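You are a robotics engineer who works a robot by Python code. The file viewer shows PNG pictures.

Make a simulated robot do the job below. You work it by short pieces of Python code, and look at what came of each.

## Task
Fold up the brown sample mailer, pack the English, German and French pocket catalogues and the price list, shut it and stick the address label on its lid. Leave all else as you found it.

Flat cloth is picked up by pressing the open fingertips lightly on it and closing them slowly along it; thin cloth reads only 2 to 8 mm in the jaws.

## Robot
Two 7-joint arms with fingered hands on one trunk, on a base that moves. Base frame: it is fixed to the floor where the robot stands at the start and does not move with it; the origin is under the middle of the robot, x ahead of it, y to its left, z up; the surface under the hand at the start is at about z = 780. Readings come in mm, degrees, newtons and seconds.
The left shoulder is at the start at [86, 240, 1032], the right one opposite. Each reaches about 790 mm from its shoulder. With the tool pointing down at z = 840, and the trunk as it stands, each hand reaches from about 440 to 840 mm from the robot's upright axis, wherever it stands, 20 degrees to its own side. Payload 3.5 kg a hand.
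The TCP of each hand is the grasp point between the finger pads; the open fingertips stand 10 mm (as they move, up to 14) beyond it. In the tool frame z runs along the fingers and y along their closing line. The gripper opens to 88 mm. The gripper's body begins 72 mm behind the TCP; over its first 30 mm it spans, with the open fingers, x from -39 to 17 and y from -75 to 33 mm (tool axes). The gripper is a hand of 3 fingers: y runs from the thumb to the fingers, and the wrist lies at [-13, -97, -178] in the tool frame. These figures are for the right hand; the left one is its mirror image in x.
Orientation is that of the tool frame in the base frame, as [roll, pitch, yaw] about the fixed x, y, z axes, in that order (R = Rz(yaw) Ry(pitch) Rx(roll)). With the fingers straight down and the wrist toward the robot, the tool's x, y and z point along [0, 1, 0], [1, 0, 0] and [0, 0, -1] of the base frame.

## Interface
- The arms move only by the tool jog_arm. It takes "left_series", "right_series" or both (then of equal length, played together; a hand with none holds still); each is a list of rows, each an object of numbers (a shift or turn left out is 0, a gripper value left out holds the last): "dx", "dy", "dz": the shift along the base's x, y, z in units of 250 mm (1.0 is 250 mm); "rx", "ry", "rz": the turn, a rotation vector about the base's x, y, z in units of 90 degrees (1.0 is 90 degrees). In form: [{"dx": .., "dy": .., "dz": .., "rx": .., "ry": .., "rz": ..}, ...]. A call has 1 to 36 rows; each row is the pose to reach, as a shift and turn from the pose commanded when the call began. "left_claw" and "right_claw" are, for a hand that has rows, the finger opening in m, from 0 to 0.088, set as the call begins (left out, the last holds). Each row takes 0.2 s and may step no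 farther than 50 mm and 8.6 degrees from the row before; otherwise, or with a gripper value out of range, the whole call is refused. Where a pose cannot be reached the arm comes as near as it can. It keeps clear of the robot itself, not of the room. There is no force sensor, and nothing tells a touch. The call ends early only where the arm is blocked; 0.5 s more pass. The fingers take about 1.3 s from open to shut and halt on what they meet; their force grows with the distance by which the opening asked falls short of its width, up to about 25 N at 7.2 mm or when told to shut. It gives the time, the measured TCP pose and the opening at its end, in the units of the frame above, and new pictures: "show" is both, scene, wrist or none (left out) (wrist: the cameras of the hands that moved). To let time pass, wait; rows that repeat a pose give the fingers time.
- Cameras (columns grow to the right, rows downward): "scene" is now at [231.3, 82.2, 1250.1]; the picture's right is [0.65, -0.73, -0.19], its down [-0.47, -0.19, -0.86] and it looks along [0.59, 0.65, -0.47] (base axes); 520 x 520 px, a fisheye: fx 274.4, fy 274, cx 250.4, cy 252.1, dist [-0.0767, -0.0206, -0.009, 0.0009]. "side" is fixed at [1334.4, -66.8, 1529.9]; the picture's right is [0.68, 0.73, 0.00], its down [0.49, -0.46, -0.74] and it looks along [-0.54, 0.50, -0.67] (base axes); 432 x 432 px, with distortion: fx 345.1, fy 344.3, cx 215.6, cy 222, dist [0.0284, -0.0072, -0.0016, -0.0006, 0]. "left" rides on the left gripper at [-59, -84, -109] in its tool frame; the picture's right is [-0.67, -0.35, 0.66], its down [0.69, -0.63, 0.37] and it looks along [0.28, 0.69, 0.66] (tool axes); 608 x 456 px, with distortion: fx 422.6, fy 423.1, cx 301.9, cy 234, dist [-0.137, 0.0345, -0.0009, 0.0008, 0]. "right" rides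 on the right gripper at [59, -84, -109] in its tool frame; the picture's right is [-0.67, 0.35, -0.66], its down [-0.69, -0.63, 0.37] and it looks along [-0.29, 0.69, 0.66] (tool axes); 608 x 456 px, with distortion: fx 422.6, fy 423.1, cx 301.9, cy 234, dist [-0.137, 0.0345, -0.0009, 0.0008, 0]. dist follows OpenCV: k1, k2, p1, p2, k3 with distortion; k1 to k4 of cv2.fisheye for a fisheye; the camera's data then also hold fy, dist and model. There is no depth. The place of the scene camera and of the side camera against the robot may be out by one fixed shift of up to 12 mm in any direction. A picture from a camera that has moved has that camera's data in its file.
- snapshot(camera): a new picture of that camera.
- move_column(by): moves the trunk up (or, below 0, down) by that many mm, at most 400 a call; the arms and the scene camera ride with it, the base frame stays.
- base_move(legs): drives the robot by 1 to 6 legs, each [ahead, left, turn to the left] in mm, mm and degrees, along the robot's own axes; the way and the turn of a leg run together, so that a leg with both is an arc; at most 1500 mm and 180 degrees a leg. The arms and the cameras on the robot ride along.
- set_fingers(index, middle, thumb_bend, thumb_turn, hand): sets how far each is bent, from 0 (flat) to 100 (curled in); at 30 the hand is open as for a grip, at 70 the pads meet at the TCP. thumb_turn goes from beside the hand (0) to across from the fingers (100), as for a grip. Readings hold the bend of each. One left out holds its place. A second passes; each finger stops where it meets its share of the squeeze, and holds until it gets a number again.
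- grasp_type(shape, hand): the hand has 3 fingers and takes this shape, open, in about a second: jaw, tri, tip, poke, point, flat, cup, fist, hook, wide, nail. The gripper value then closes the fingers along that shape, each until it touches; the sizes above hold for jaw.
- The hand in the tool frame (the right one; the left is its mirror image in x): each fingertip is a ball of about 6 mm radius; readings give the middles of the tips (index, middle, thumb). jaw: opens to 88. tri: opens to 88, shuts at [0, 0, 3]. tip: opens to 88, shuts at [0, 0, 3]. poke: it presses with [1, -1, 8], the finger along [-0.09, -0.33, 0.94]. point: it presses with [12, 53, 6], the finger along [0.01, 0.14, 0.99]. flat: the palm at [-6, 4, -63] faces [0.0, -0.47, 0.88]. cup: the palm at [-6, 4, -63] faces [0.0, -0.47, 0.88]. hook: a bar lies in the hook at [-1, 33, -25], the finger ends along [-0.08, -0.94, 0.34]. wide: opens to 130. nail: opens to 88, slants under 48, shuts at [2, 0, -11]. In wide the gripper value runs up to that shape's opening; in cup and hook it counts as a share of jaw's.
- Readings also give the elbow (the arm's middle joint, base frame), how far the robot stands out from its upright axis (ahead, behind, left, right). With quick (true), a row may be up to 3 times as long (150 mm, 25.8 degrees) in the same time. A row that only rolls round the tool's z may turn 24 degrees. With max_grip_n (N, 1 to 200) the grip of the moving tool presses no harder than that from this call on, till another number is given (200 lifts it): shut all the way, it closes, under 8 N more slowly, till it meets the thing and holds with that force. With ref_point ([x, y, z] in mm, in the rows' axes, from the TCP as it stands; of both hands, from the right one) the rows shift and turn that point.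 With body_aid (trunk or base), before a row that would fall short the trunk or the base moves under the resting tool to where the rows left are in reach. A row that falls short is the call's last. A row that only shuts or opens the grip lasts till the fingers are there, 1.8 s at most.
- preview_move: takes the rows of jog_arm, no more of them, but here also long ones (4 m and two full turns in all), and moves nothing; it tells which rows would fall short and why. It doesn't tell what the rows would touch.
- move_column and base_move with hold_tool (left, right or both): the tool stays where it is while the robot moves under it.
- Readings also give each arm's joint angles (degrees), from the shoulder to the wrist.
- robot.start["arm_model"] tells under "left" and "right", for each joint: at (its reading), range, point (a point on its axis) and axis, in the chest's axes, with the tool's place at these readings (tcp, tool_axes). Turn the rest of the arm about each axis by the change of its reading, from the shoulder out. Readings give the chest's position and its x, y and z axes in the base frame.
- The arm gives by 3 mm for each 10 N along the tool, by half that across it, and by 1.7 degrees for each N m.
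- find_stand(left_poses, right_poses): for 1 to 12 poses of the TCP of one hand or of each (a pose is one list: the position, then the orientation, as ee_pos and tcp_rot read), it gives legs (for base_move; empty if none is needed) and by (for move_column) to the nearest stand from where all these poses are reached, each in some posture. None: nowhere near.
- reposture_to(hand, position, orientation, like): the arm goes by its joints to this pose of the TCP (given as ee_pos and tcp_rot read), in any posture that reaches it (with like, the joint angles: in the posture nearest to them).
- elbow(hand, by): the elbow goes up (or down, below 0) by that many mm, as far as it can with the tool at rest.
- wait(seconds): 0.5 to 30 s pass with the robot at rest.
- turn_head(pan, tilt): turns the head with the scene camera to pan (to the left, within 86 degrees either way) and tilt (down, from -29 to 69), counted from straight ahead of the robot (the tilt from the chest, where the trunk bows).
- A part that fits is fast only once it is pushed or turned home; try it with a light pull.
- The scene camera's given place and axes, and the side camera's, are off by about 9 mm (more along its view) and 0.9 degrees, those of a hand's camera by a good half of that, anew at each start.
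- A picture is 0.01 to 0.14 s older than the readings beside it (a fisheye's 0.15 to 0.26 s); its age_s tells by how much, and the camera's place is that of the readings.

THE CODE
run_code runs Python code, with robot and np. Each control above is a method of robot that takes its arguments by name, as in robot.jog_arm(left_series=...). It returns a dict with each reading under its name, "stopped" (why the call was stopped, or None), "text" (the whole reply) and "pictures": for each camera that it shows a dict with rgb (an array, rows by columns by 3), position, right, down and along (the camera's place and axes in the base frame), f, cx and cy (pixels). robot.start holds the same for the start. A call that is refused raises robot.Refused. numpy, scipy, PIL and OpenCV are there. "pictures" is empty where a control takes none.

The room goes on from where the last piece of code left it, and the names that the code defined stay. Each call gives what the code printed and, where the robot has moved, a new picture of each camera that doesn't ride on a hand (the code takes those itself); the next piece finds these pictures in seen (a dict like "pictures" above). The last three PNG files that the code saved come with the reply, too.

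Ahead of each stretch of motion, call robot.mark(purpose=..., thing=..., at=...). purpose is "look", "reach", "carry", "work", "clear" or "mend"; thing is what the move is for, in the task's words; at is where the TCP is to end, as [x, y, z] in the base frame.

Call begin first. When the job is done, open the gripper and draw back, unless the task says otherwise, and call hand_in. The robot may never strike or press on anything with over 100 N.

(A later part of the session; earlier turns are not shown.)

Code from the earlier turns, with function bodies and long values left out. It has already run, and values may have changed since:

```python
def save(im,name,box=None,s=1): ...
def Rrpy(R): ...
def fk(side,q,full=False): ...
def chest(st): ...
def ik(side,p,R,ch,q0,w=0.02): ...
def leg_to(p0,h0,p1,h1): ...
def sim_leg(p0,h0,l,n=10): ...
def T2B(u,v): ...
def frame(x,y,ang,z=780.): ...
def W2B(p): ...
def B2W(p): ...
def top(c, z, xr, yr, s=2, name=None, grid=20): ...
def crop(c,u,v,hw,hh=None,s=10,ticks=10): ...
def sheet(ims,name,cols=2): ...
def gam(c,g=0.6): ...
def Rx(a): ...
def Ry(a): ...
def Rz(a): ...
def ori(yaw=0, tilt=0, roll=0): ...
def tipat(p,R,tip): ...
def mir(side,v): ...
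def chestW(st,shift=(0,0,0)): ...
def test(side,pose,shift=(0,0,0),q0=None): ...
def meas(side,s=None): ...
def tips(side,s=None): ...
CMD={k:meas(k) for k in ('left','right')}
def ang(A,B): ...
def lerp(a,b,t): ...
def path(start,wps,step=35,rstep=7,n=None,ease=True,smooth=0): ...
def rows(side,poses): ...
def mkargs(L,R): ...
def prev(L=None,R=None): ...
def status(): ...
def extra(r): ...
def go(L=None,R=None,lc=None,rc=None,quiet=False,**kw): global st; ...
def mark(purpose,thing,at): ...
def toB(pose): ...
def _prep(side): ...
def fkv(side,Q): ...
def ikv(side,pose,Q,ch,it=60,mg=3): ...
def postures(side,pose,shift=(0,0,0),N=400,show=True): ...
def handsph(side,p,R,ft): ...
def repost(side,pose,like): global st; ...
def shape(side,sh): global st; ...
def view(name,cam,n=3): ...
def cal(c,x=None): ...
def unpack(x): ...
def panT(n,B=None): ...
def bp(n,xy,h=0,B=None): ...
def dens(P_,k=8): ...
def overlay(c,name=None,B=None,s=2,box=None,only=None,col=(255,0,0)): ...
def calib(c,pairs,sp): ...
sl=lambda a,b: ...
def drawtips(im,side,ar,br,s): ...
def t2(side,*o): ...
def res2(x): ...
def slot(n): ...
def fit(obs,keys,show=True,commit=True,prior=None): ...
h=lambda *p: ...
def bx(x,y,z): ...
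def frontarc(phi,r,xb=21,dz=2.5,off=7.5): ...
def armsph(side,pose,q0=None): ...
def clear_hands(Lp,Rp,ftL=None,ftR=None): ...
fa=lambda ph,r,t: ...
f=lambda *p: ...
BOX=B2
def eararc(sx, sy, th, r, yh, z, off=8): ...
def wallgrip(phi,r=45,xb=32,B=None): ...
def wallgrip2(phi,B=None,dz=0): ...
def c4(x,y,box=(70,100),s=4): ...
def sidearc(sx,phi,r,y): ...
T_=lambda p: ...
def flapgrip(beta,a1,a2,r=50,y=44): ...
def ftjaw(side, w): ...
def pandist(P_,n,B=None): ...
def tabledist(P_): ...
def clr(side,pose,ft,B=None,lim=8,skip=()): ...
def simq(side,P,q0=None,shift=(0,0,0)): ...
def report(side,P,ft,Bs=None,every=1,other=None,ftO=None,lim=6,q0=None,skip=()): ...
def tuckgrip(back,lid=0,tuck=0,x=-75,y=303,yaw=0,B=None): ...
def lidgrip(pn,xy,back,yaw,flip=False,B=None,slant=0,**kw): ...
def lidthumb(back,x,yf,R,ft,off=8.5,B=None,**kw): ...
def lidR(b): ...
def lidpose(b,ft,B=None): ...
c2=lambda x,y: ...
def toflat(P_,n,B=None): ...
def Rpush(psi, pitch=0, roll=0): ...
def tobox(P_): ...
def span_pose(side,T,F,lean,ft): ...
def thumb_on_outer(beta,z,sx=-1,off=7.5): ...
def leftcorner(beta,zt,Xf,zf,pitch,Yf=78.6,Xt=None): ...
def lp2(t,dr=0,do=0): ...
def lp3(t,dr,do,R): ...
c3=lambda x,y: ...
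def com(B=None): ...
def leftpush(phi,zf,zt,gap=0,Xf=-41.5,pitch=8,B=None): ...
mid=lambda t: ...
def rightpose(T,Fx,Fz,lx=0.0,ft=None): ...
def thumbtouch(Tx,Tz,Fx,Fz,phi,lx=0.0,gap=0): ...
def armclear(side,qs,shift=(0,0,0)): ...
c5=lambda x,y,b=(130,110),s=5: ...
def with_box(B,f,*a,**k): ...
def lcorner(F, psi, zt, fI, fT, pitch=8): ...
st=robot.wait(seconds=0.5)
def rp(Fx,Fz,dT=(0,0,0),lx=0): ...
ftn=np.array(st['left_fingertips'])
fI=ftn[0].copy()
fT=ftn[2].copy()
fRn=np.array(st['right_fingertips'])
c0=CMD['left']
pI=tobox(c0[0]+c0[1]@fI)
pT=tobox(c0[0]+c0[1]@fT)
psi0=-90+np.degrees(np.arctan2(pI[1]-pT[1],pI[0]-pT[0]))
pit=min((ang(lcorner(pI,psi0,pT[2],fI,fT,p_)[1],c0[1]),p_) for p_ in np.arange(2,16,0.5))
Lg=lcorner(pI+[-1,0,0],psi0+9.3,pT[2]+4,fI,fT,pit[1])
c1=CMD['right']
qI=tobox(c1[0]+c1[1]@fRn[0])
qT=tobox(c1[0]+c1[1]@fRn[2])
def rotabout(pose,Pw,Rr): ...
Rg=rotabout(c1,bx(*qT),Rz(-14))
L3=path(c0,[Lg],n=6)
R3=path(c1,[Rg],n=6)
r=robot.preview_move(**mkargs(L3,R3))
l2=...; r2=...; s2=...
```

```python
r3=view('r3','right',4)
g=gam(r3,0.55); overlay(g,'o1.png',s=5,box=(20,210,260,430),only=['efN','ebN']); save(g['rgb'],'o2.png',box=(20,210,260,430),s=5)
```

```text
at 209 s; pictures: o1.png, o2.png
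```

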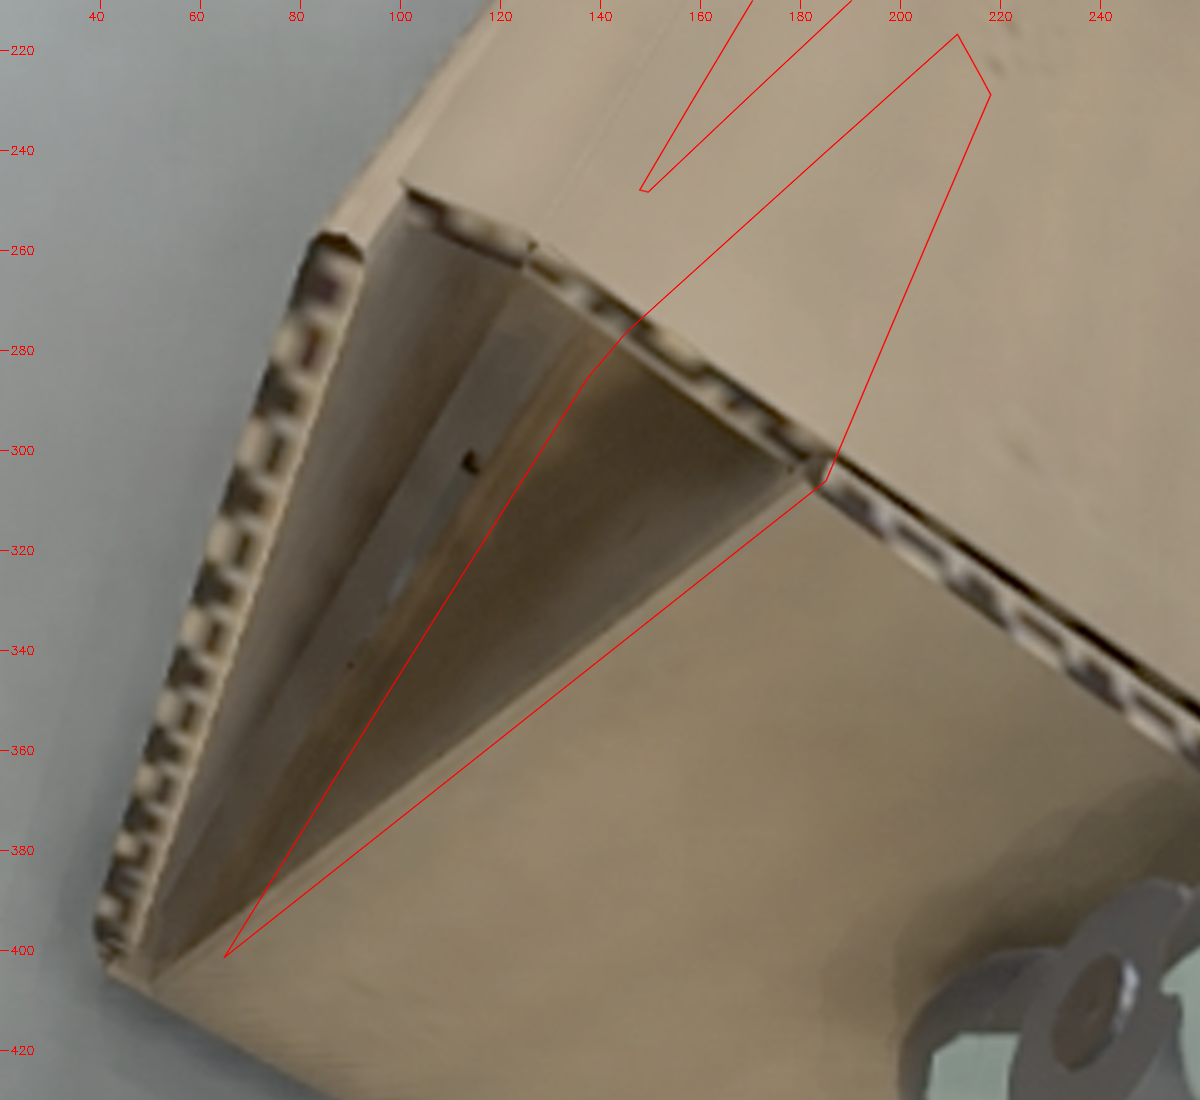

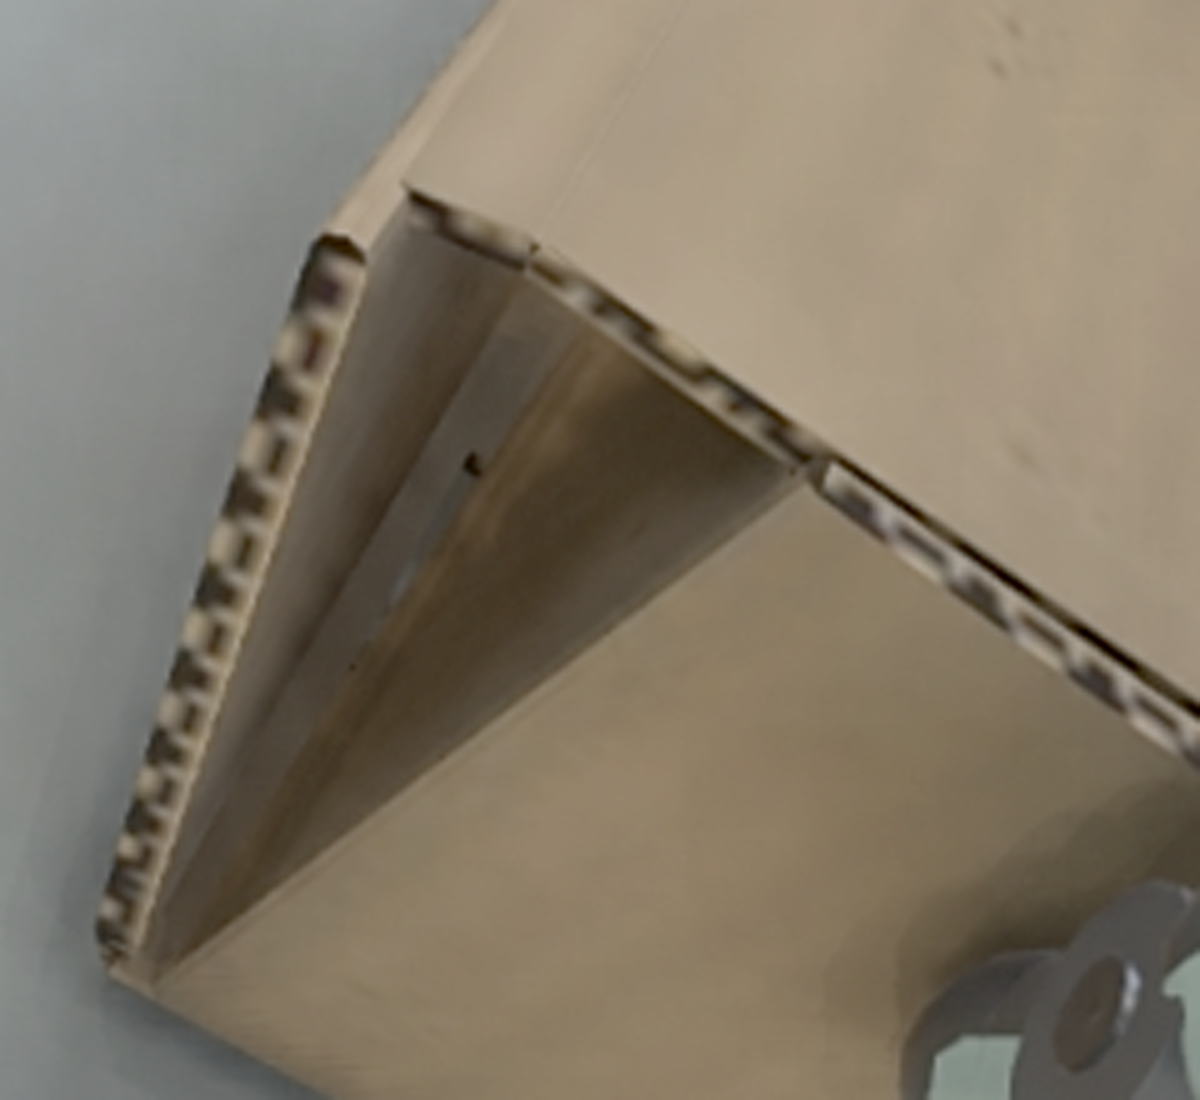

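```python
fRn=np.array(st['right_fingertips']); c1=CMD['right']; Tw=c1[0]+c1[1]@fRn[2]
Ru=rotabout(c1,Tw,Rx(6.5)); print(tobox(Ru[0]+Ru[1]@fRn[0])-tobox(c1[0]+c1[1]@fRn[0]))
c0=CMD['left']; Lu=(c0[0]+[0,-1.5,0],c0[1])
mark('mend','near side wall of the mailer',Ru[0])
go(L=path(c0,[Lu],n=2),R=path(c1,[Ru],n=2))
print(tobox(tips('left')).round(1),tobox(tips('right')).round(1))
r3=view('r3','right',1); l3=view('l3','left',1); save(gam(r3,0.7)['rgb'],'o1.png',s=2); save(gam(l3,0.7)['rgb'],'o2.png',s=2)
```

```text
[-0.  -3.6 10.1]
  >> left joints allow a turn about the tool's z of: [290.0, -10.0]
  >> right joints allow a turn about the tool's z of: [120.0, -210.0]
left tcp [-126.8   96.   824.3] off [-0.6 -0.8  1.6] ang 0.2 w 79.9 q [ -8.  -4.  -7. 121.  19. -31.  84.] elbow [-605.  158.  814.]
    tips [[-95.7, 120.6, 820.8], [-96.3, 123.3, 808.4], [-154.1, 63.6, 830.7]] tool [[-4.0, 39.4, 4.5], [8.2, 43.0, 4.0], [0.4, -42.7, 3.1]] [36.0, 36.0, 32.0, 97.0]
right tcp [-92.5   7.9 848.8] off [-0.4 -2.5  1. ] ang 0.3 w 74.8 q [ 56.  29. -45.  89. 101. -56. -23.] elbow [-278. -373.  939.]
    tips [[-92.5, 45.1, 860.2], [-78.2, 53.1, 865.6], [-99.8, -35.6, 829.4]] tool [[4.4, 38.4, 4.6], [-8.8, 49.4, 3.4], [1.9, -48.1, -0.1]] [40.0, 30.0, 38.0, 97.0]
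[[ -74.2   76.2   38.4]
 [ -74.8   78.9   26. ]
 [-132.7   19.3   48.3]] [[-71.1   0.7  77.8]
 [-56.8   8.6  83.2]
 [-78.4 -80.   47. ]]
at 211 s; pictures: scene, side, o1.png, o2.png
```

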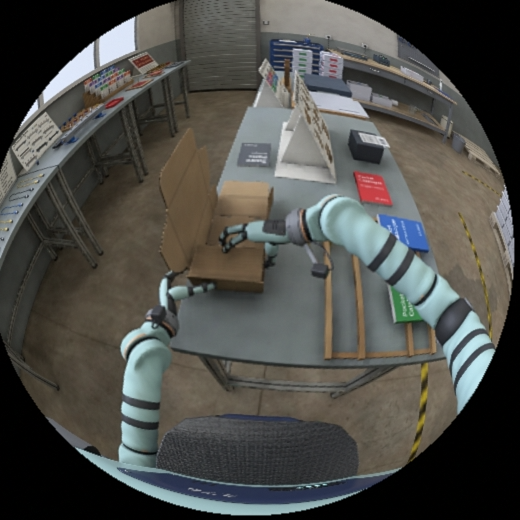

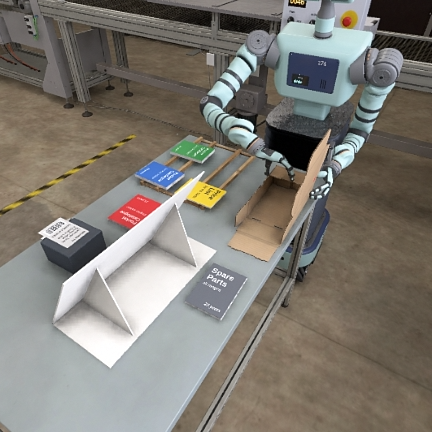

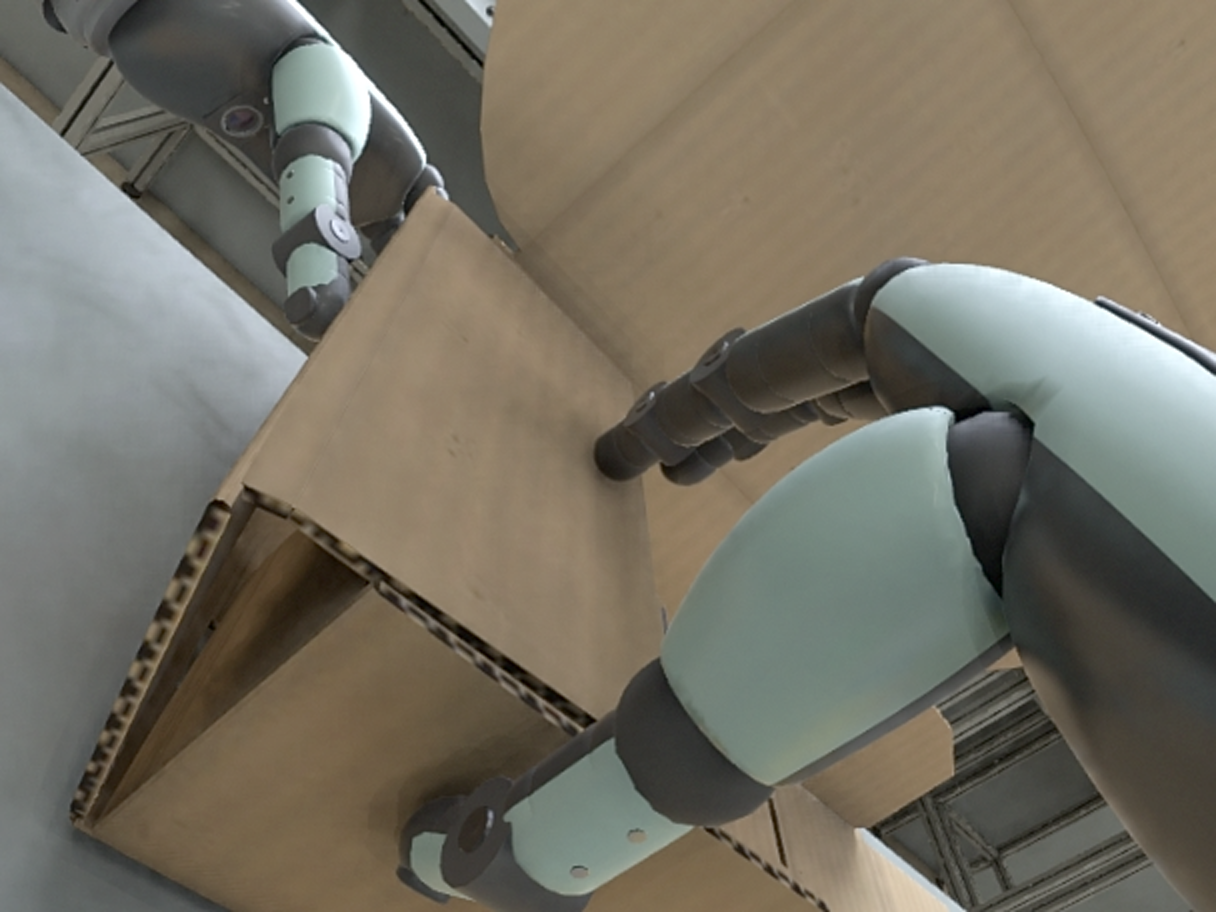

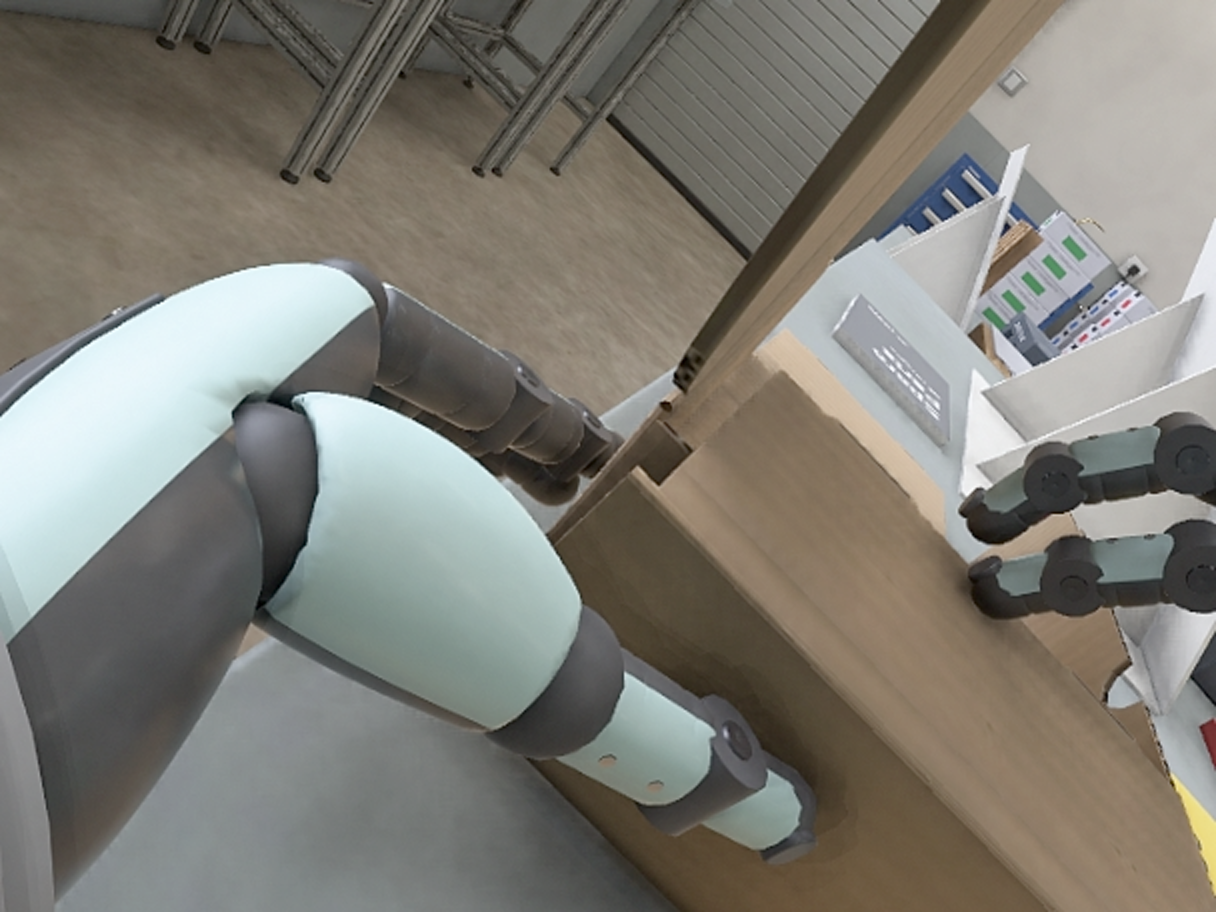

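```python
fRn=np.array(st['right_fingertips']); c1=CMD['right']; Tw=c1[0]+c1[1]@fRn[2]
Ru=rotabout(c1,Tw,Rx(6)); Rv=rotabout(Ru,Tw,Rz(-8.5)@Rx(0.8))
print([(tobox(R_[0]+R_[1]@fRn[0])-tobox(c1[0]+c1[1]@fRn[0])).round(1) for R_ in (Ru,Rv)])
c0=CMD['left']; ftn=np.array(st['left_fingertips']); Lv=rotabout(c0,c0[0]+c0[1]@ftn[0],Rz(5)); print(tobox(Lv[0]+Lv[1]@ftn[2])-tobox(c0[0]+c0[1]@ftn[2]))
R4=path(c1,[Ru],n=2)+path(Ru,[Rv],n=3); L4=[c0,c0]+path(c0,[Lv],n=3)
r=robot.preview_move(**mkargs(L4,R4)); print(r['text'][:100])
if r['text'].startswith('every'):
    mark('mend','near side wall of the mailer',R4[-1][0]); go(L=L4,R=R4)
    print(tobox(tips('left')).round(1),tobox(tips('right')).round(1))
    BOX.update(outN=81,spN=62)
    r3=view('r3','right',1); l3=view('l3','left',1); s2=view('s2','scene',1)
    overlay(gam(r3,0.7),'o1.png',s=2); overlay(gam(l3,0.7),'o2.png',s=2); overlay(s2,'o3.png',s=5,box=(130,110,350,340))
```

```text
[array([-0. , -3.7,  8.3]), array([11.2, -6.2,  9.3])]
[ 5.2 -4.9  0. ]
every row is in reach
left fingertips at the last pose, as now bent (base frame): [[891.0, 809.0, 82
  >> left joints allow a turn about the tool's z of: [280.0, 0.0]
  >> right joints allow a turn about the tool's z of: [90.0, -220.0]
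left tcp [-123.1   91.1  822.3] off [ 0.9 -3.1 -0.4] ang 0.3 w 72.4 q [ -9.  -9.  -8. 121.   7. -30.  91.] elbow [-610.  132.  819.]
    tips [[-91.8, 126.1, 819.0], [-93.9, 123.6, 805.1], [-149.9, 55.5, 829.6]] tool [[-5.1, 46.8, 1.4], [9.0, 46.0, 3.4], [0.2, -45.1, 1.7]] [35.0, 34.0, 37.0, 98.0]
right tcp [-86.8   5.1 852.8] off [-0.6 -1.2  0. ] ang 0.3 w 75.0 q [ 50.  29. -42.  94.  91. -46. -20.] elbow [-302. -388.  917.]
    tips [[-81.5, 40.2, 868.8], [-66.4, 45.2, 875.3], [-99.1, -34.5, 827.6]] tool [[4.4, 38.4, 4.6], [-8.8, 49.4, 3.4], [1.0, -48.5, 0.1]] [39.0, 30.0, 38.0, 98.0]
[[ -70.3   81.7   36.6]
 [ -72.4   79.2   22.7]
 [-128.5   11.1   47.2]] [[-60.1  -4.3  86.4]
 [-45.    0.7  92.9]
 [-77.7 -78.9  45.2]]
at 215 s; pictures: scene, side, o1.png, o2.png, o3.png
```

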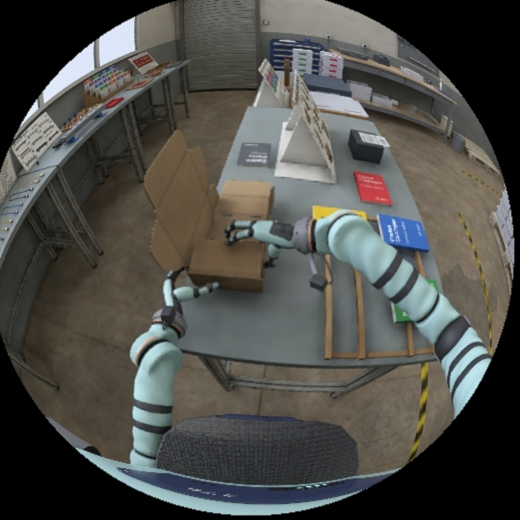

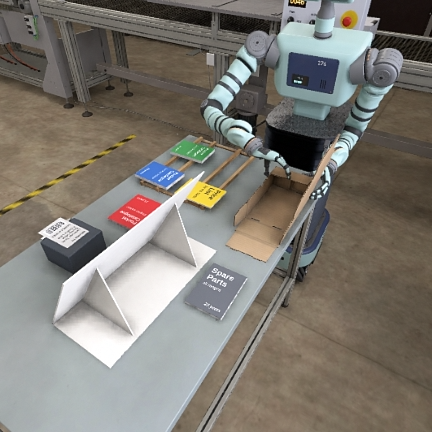

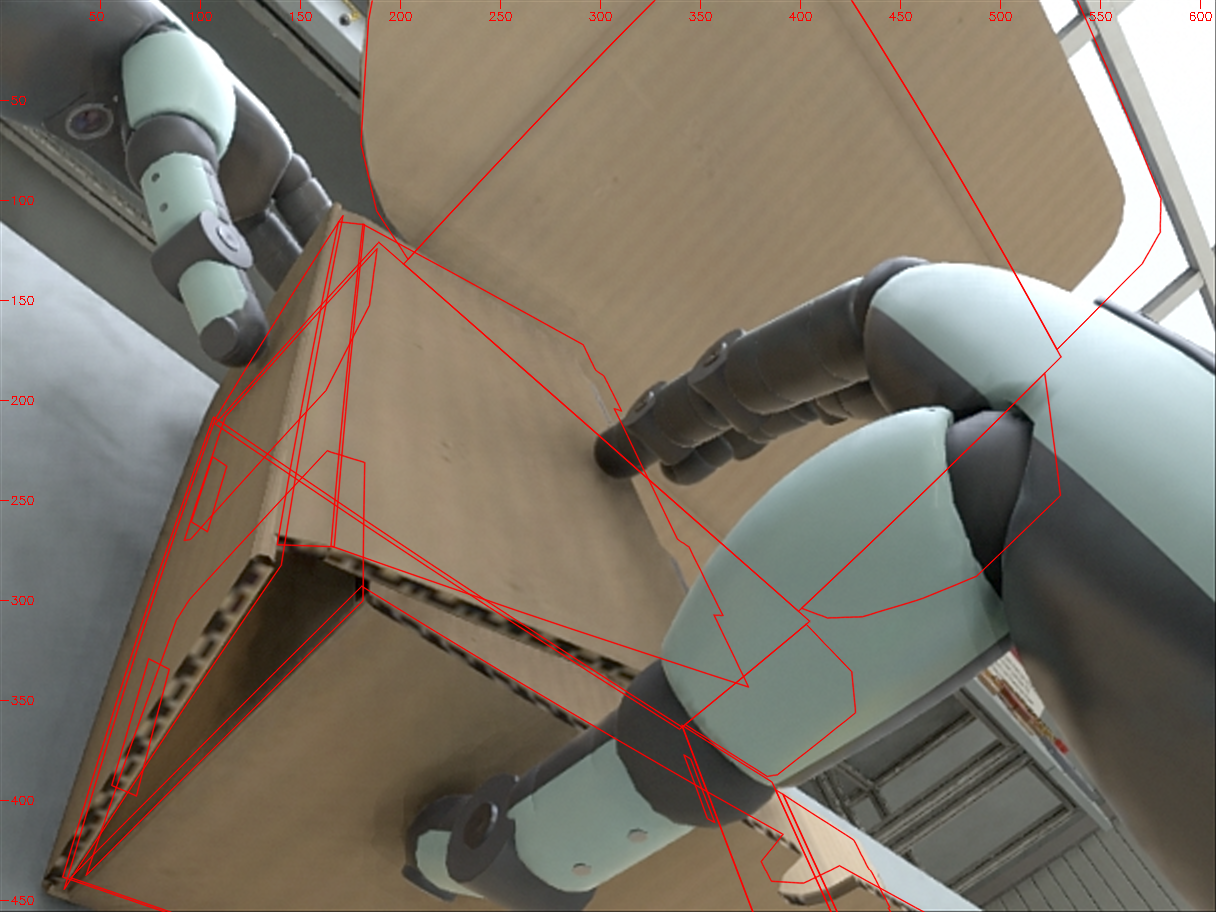

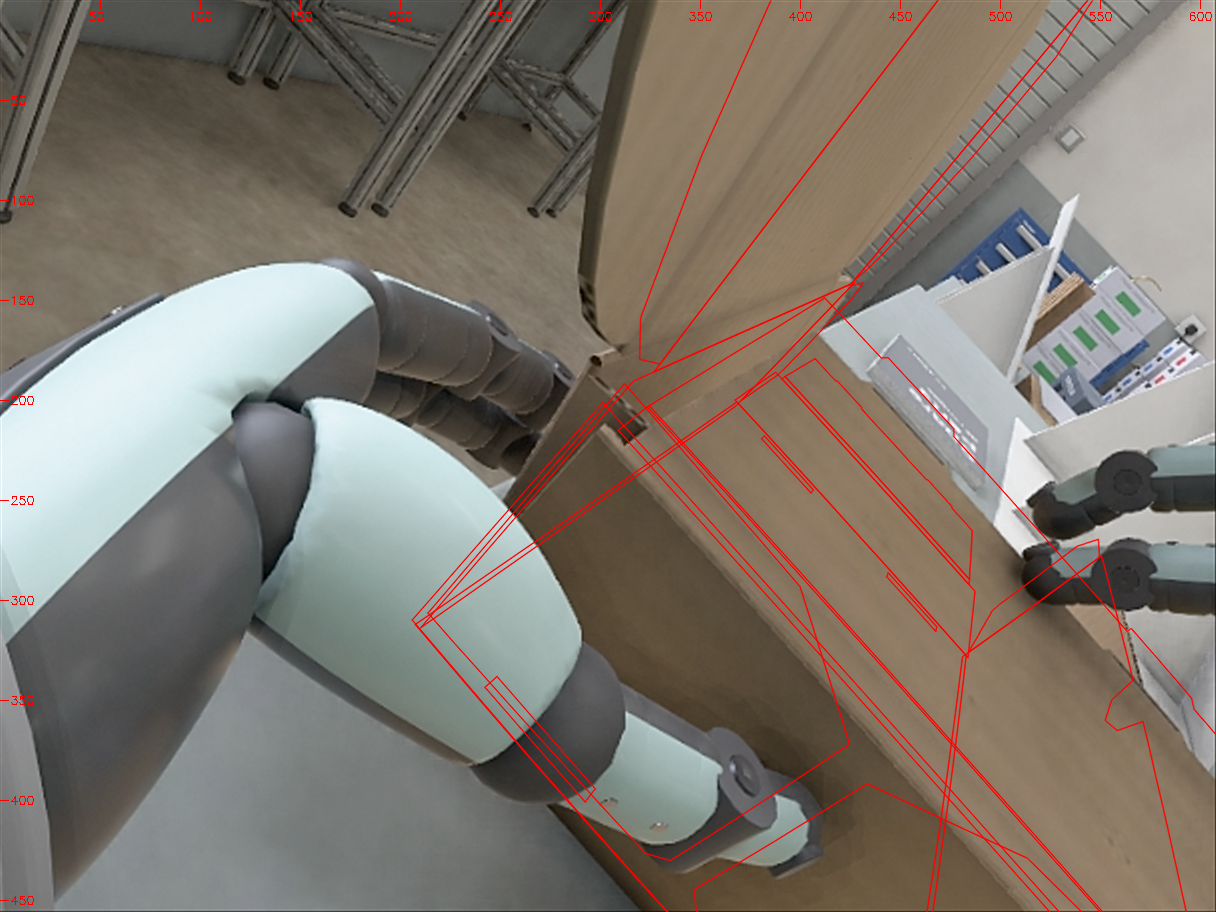

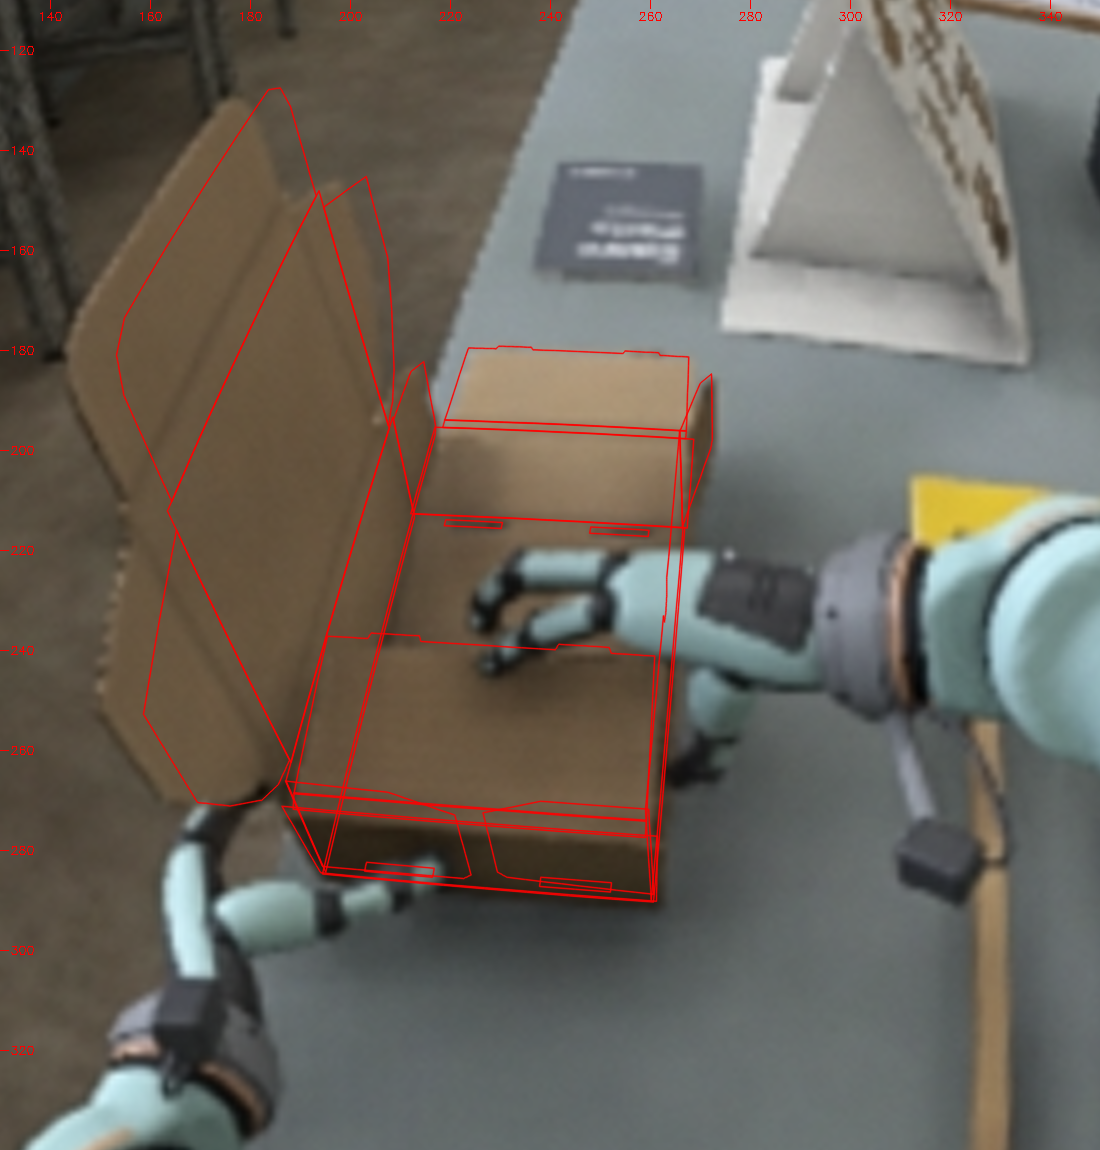

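```python
fRn=np.array(st['right_fingertips']); c1=CMD['right']; Tw=c1[0]+c1[1]@fRn[2]
Rv=rotabout(c1,Tw,Rz(-8)); print((tobox(Rv[0]+Rv[1]@fRn[0])-tobox(c1[0]+c1[1]@fRn[0])).round(1))
c0=CMD['left']; Lv=(c0[0]+8*c0[1][:,1]+[0,-2.5,0],c0[1]); print(Lv[0]-c0[0])
R4=path(c1,[Rv],n=4); L4=path(c0,[Lv],n=2)+[Lv,Lv]
mark('work','near side wall of the mailer',R4[-1][0]); go(L=L4,R=R4,lc=62)
print(tobox(tips('left')).round(1),tobox(tips('right')).round(1))
BOX.update(outN=89,spN=56)
r3=view('r3','right',1); l3=view('l3','left',1); s2=view('s2','scene',1)
overlay(gam(r3,0.7),'o1.png',s=2); overlay(gam(l3,0.7),'o2.png',s=2); overlay(s2,'o3.png',s=5,box=(130,110,350,340))
```

```text
[10.2 -3.2  0. ]
[ 5.   3.6 -1.4]
  >> left joints allow a turn about the tool's z of: [280.0, 0.0]
  >> right joints allow a turn about the tool's z of: [70.0, -240.0]
left tcp [-119.3   96.4  821.9] off [-0.4 -1.3  0.6] ang 0.2 w 67.7 q [ -8.  -7.  -8. 120.   6. -30.  94.] elbow [-602.  142.  820.]
    tips [[-88.7, 126.6, 818.3], [-94.1, 125.3, 804.6], [-138.5, 67.9, 827.8]] tool [[-4.5, 42.8, 3.9], [10.1, 40.7, 2.7], [-0.4, -34.7, 3.2]] [36.0, 38.0, 42.0, 99.0]
right tcp [-81.2   1.8 853.2] off [-0.4 -2.3  0.4] ang 0.3 w 74.2 q [ 47.  29. -41.  99.  74. -44.  -4.] elbow [-309. -389.  909.]
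    tips [[-70.5, 38.5, 871.6], [-55.2, 38.7, 875.4], [-98.8, -34.0, 829.3]] tool [[5.1, 41.9, 3.7], [-8.8, 49.4, 3.4], [1.4, -46.5, 0.1]] [37.0, 30.0, 38.0, 97.0]
[[ -67.2   82.2   35.9]
 [ -72.6   80.8   22.2]
 [-117.1   23.5   45.4]] [[-49.1  -6.   89.2]
 [-33.8  -5.8  93. ]
 [-77.4 -78.5  46.9]]
at 217 s; pictures: scene, side, o1.png, o2.png, o3.png
```

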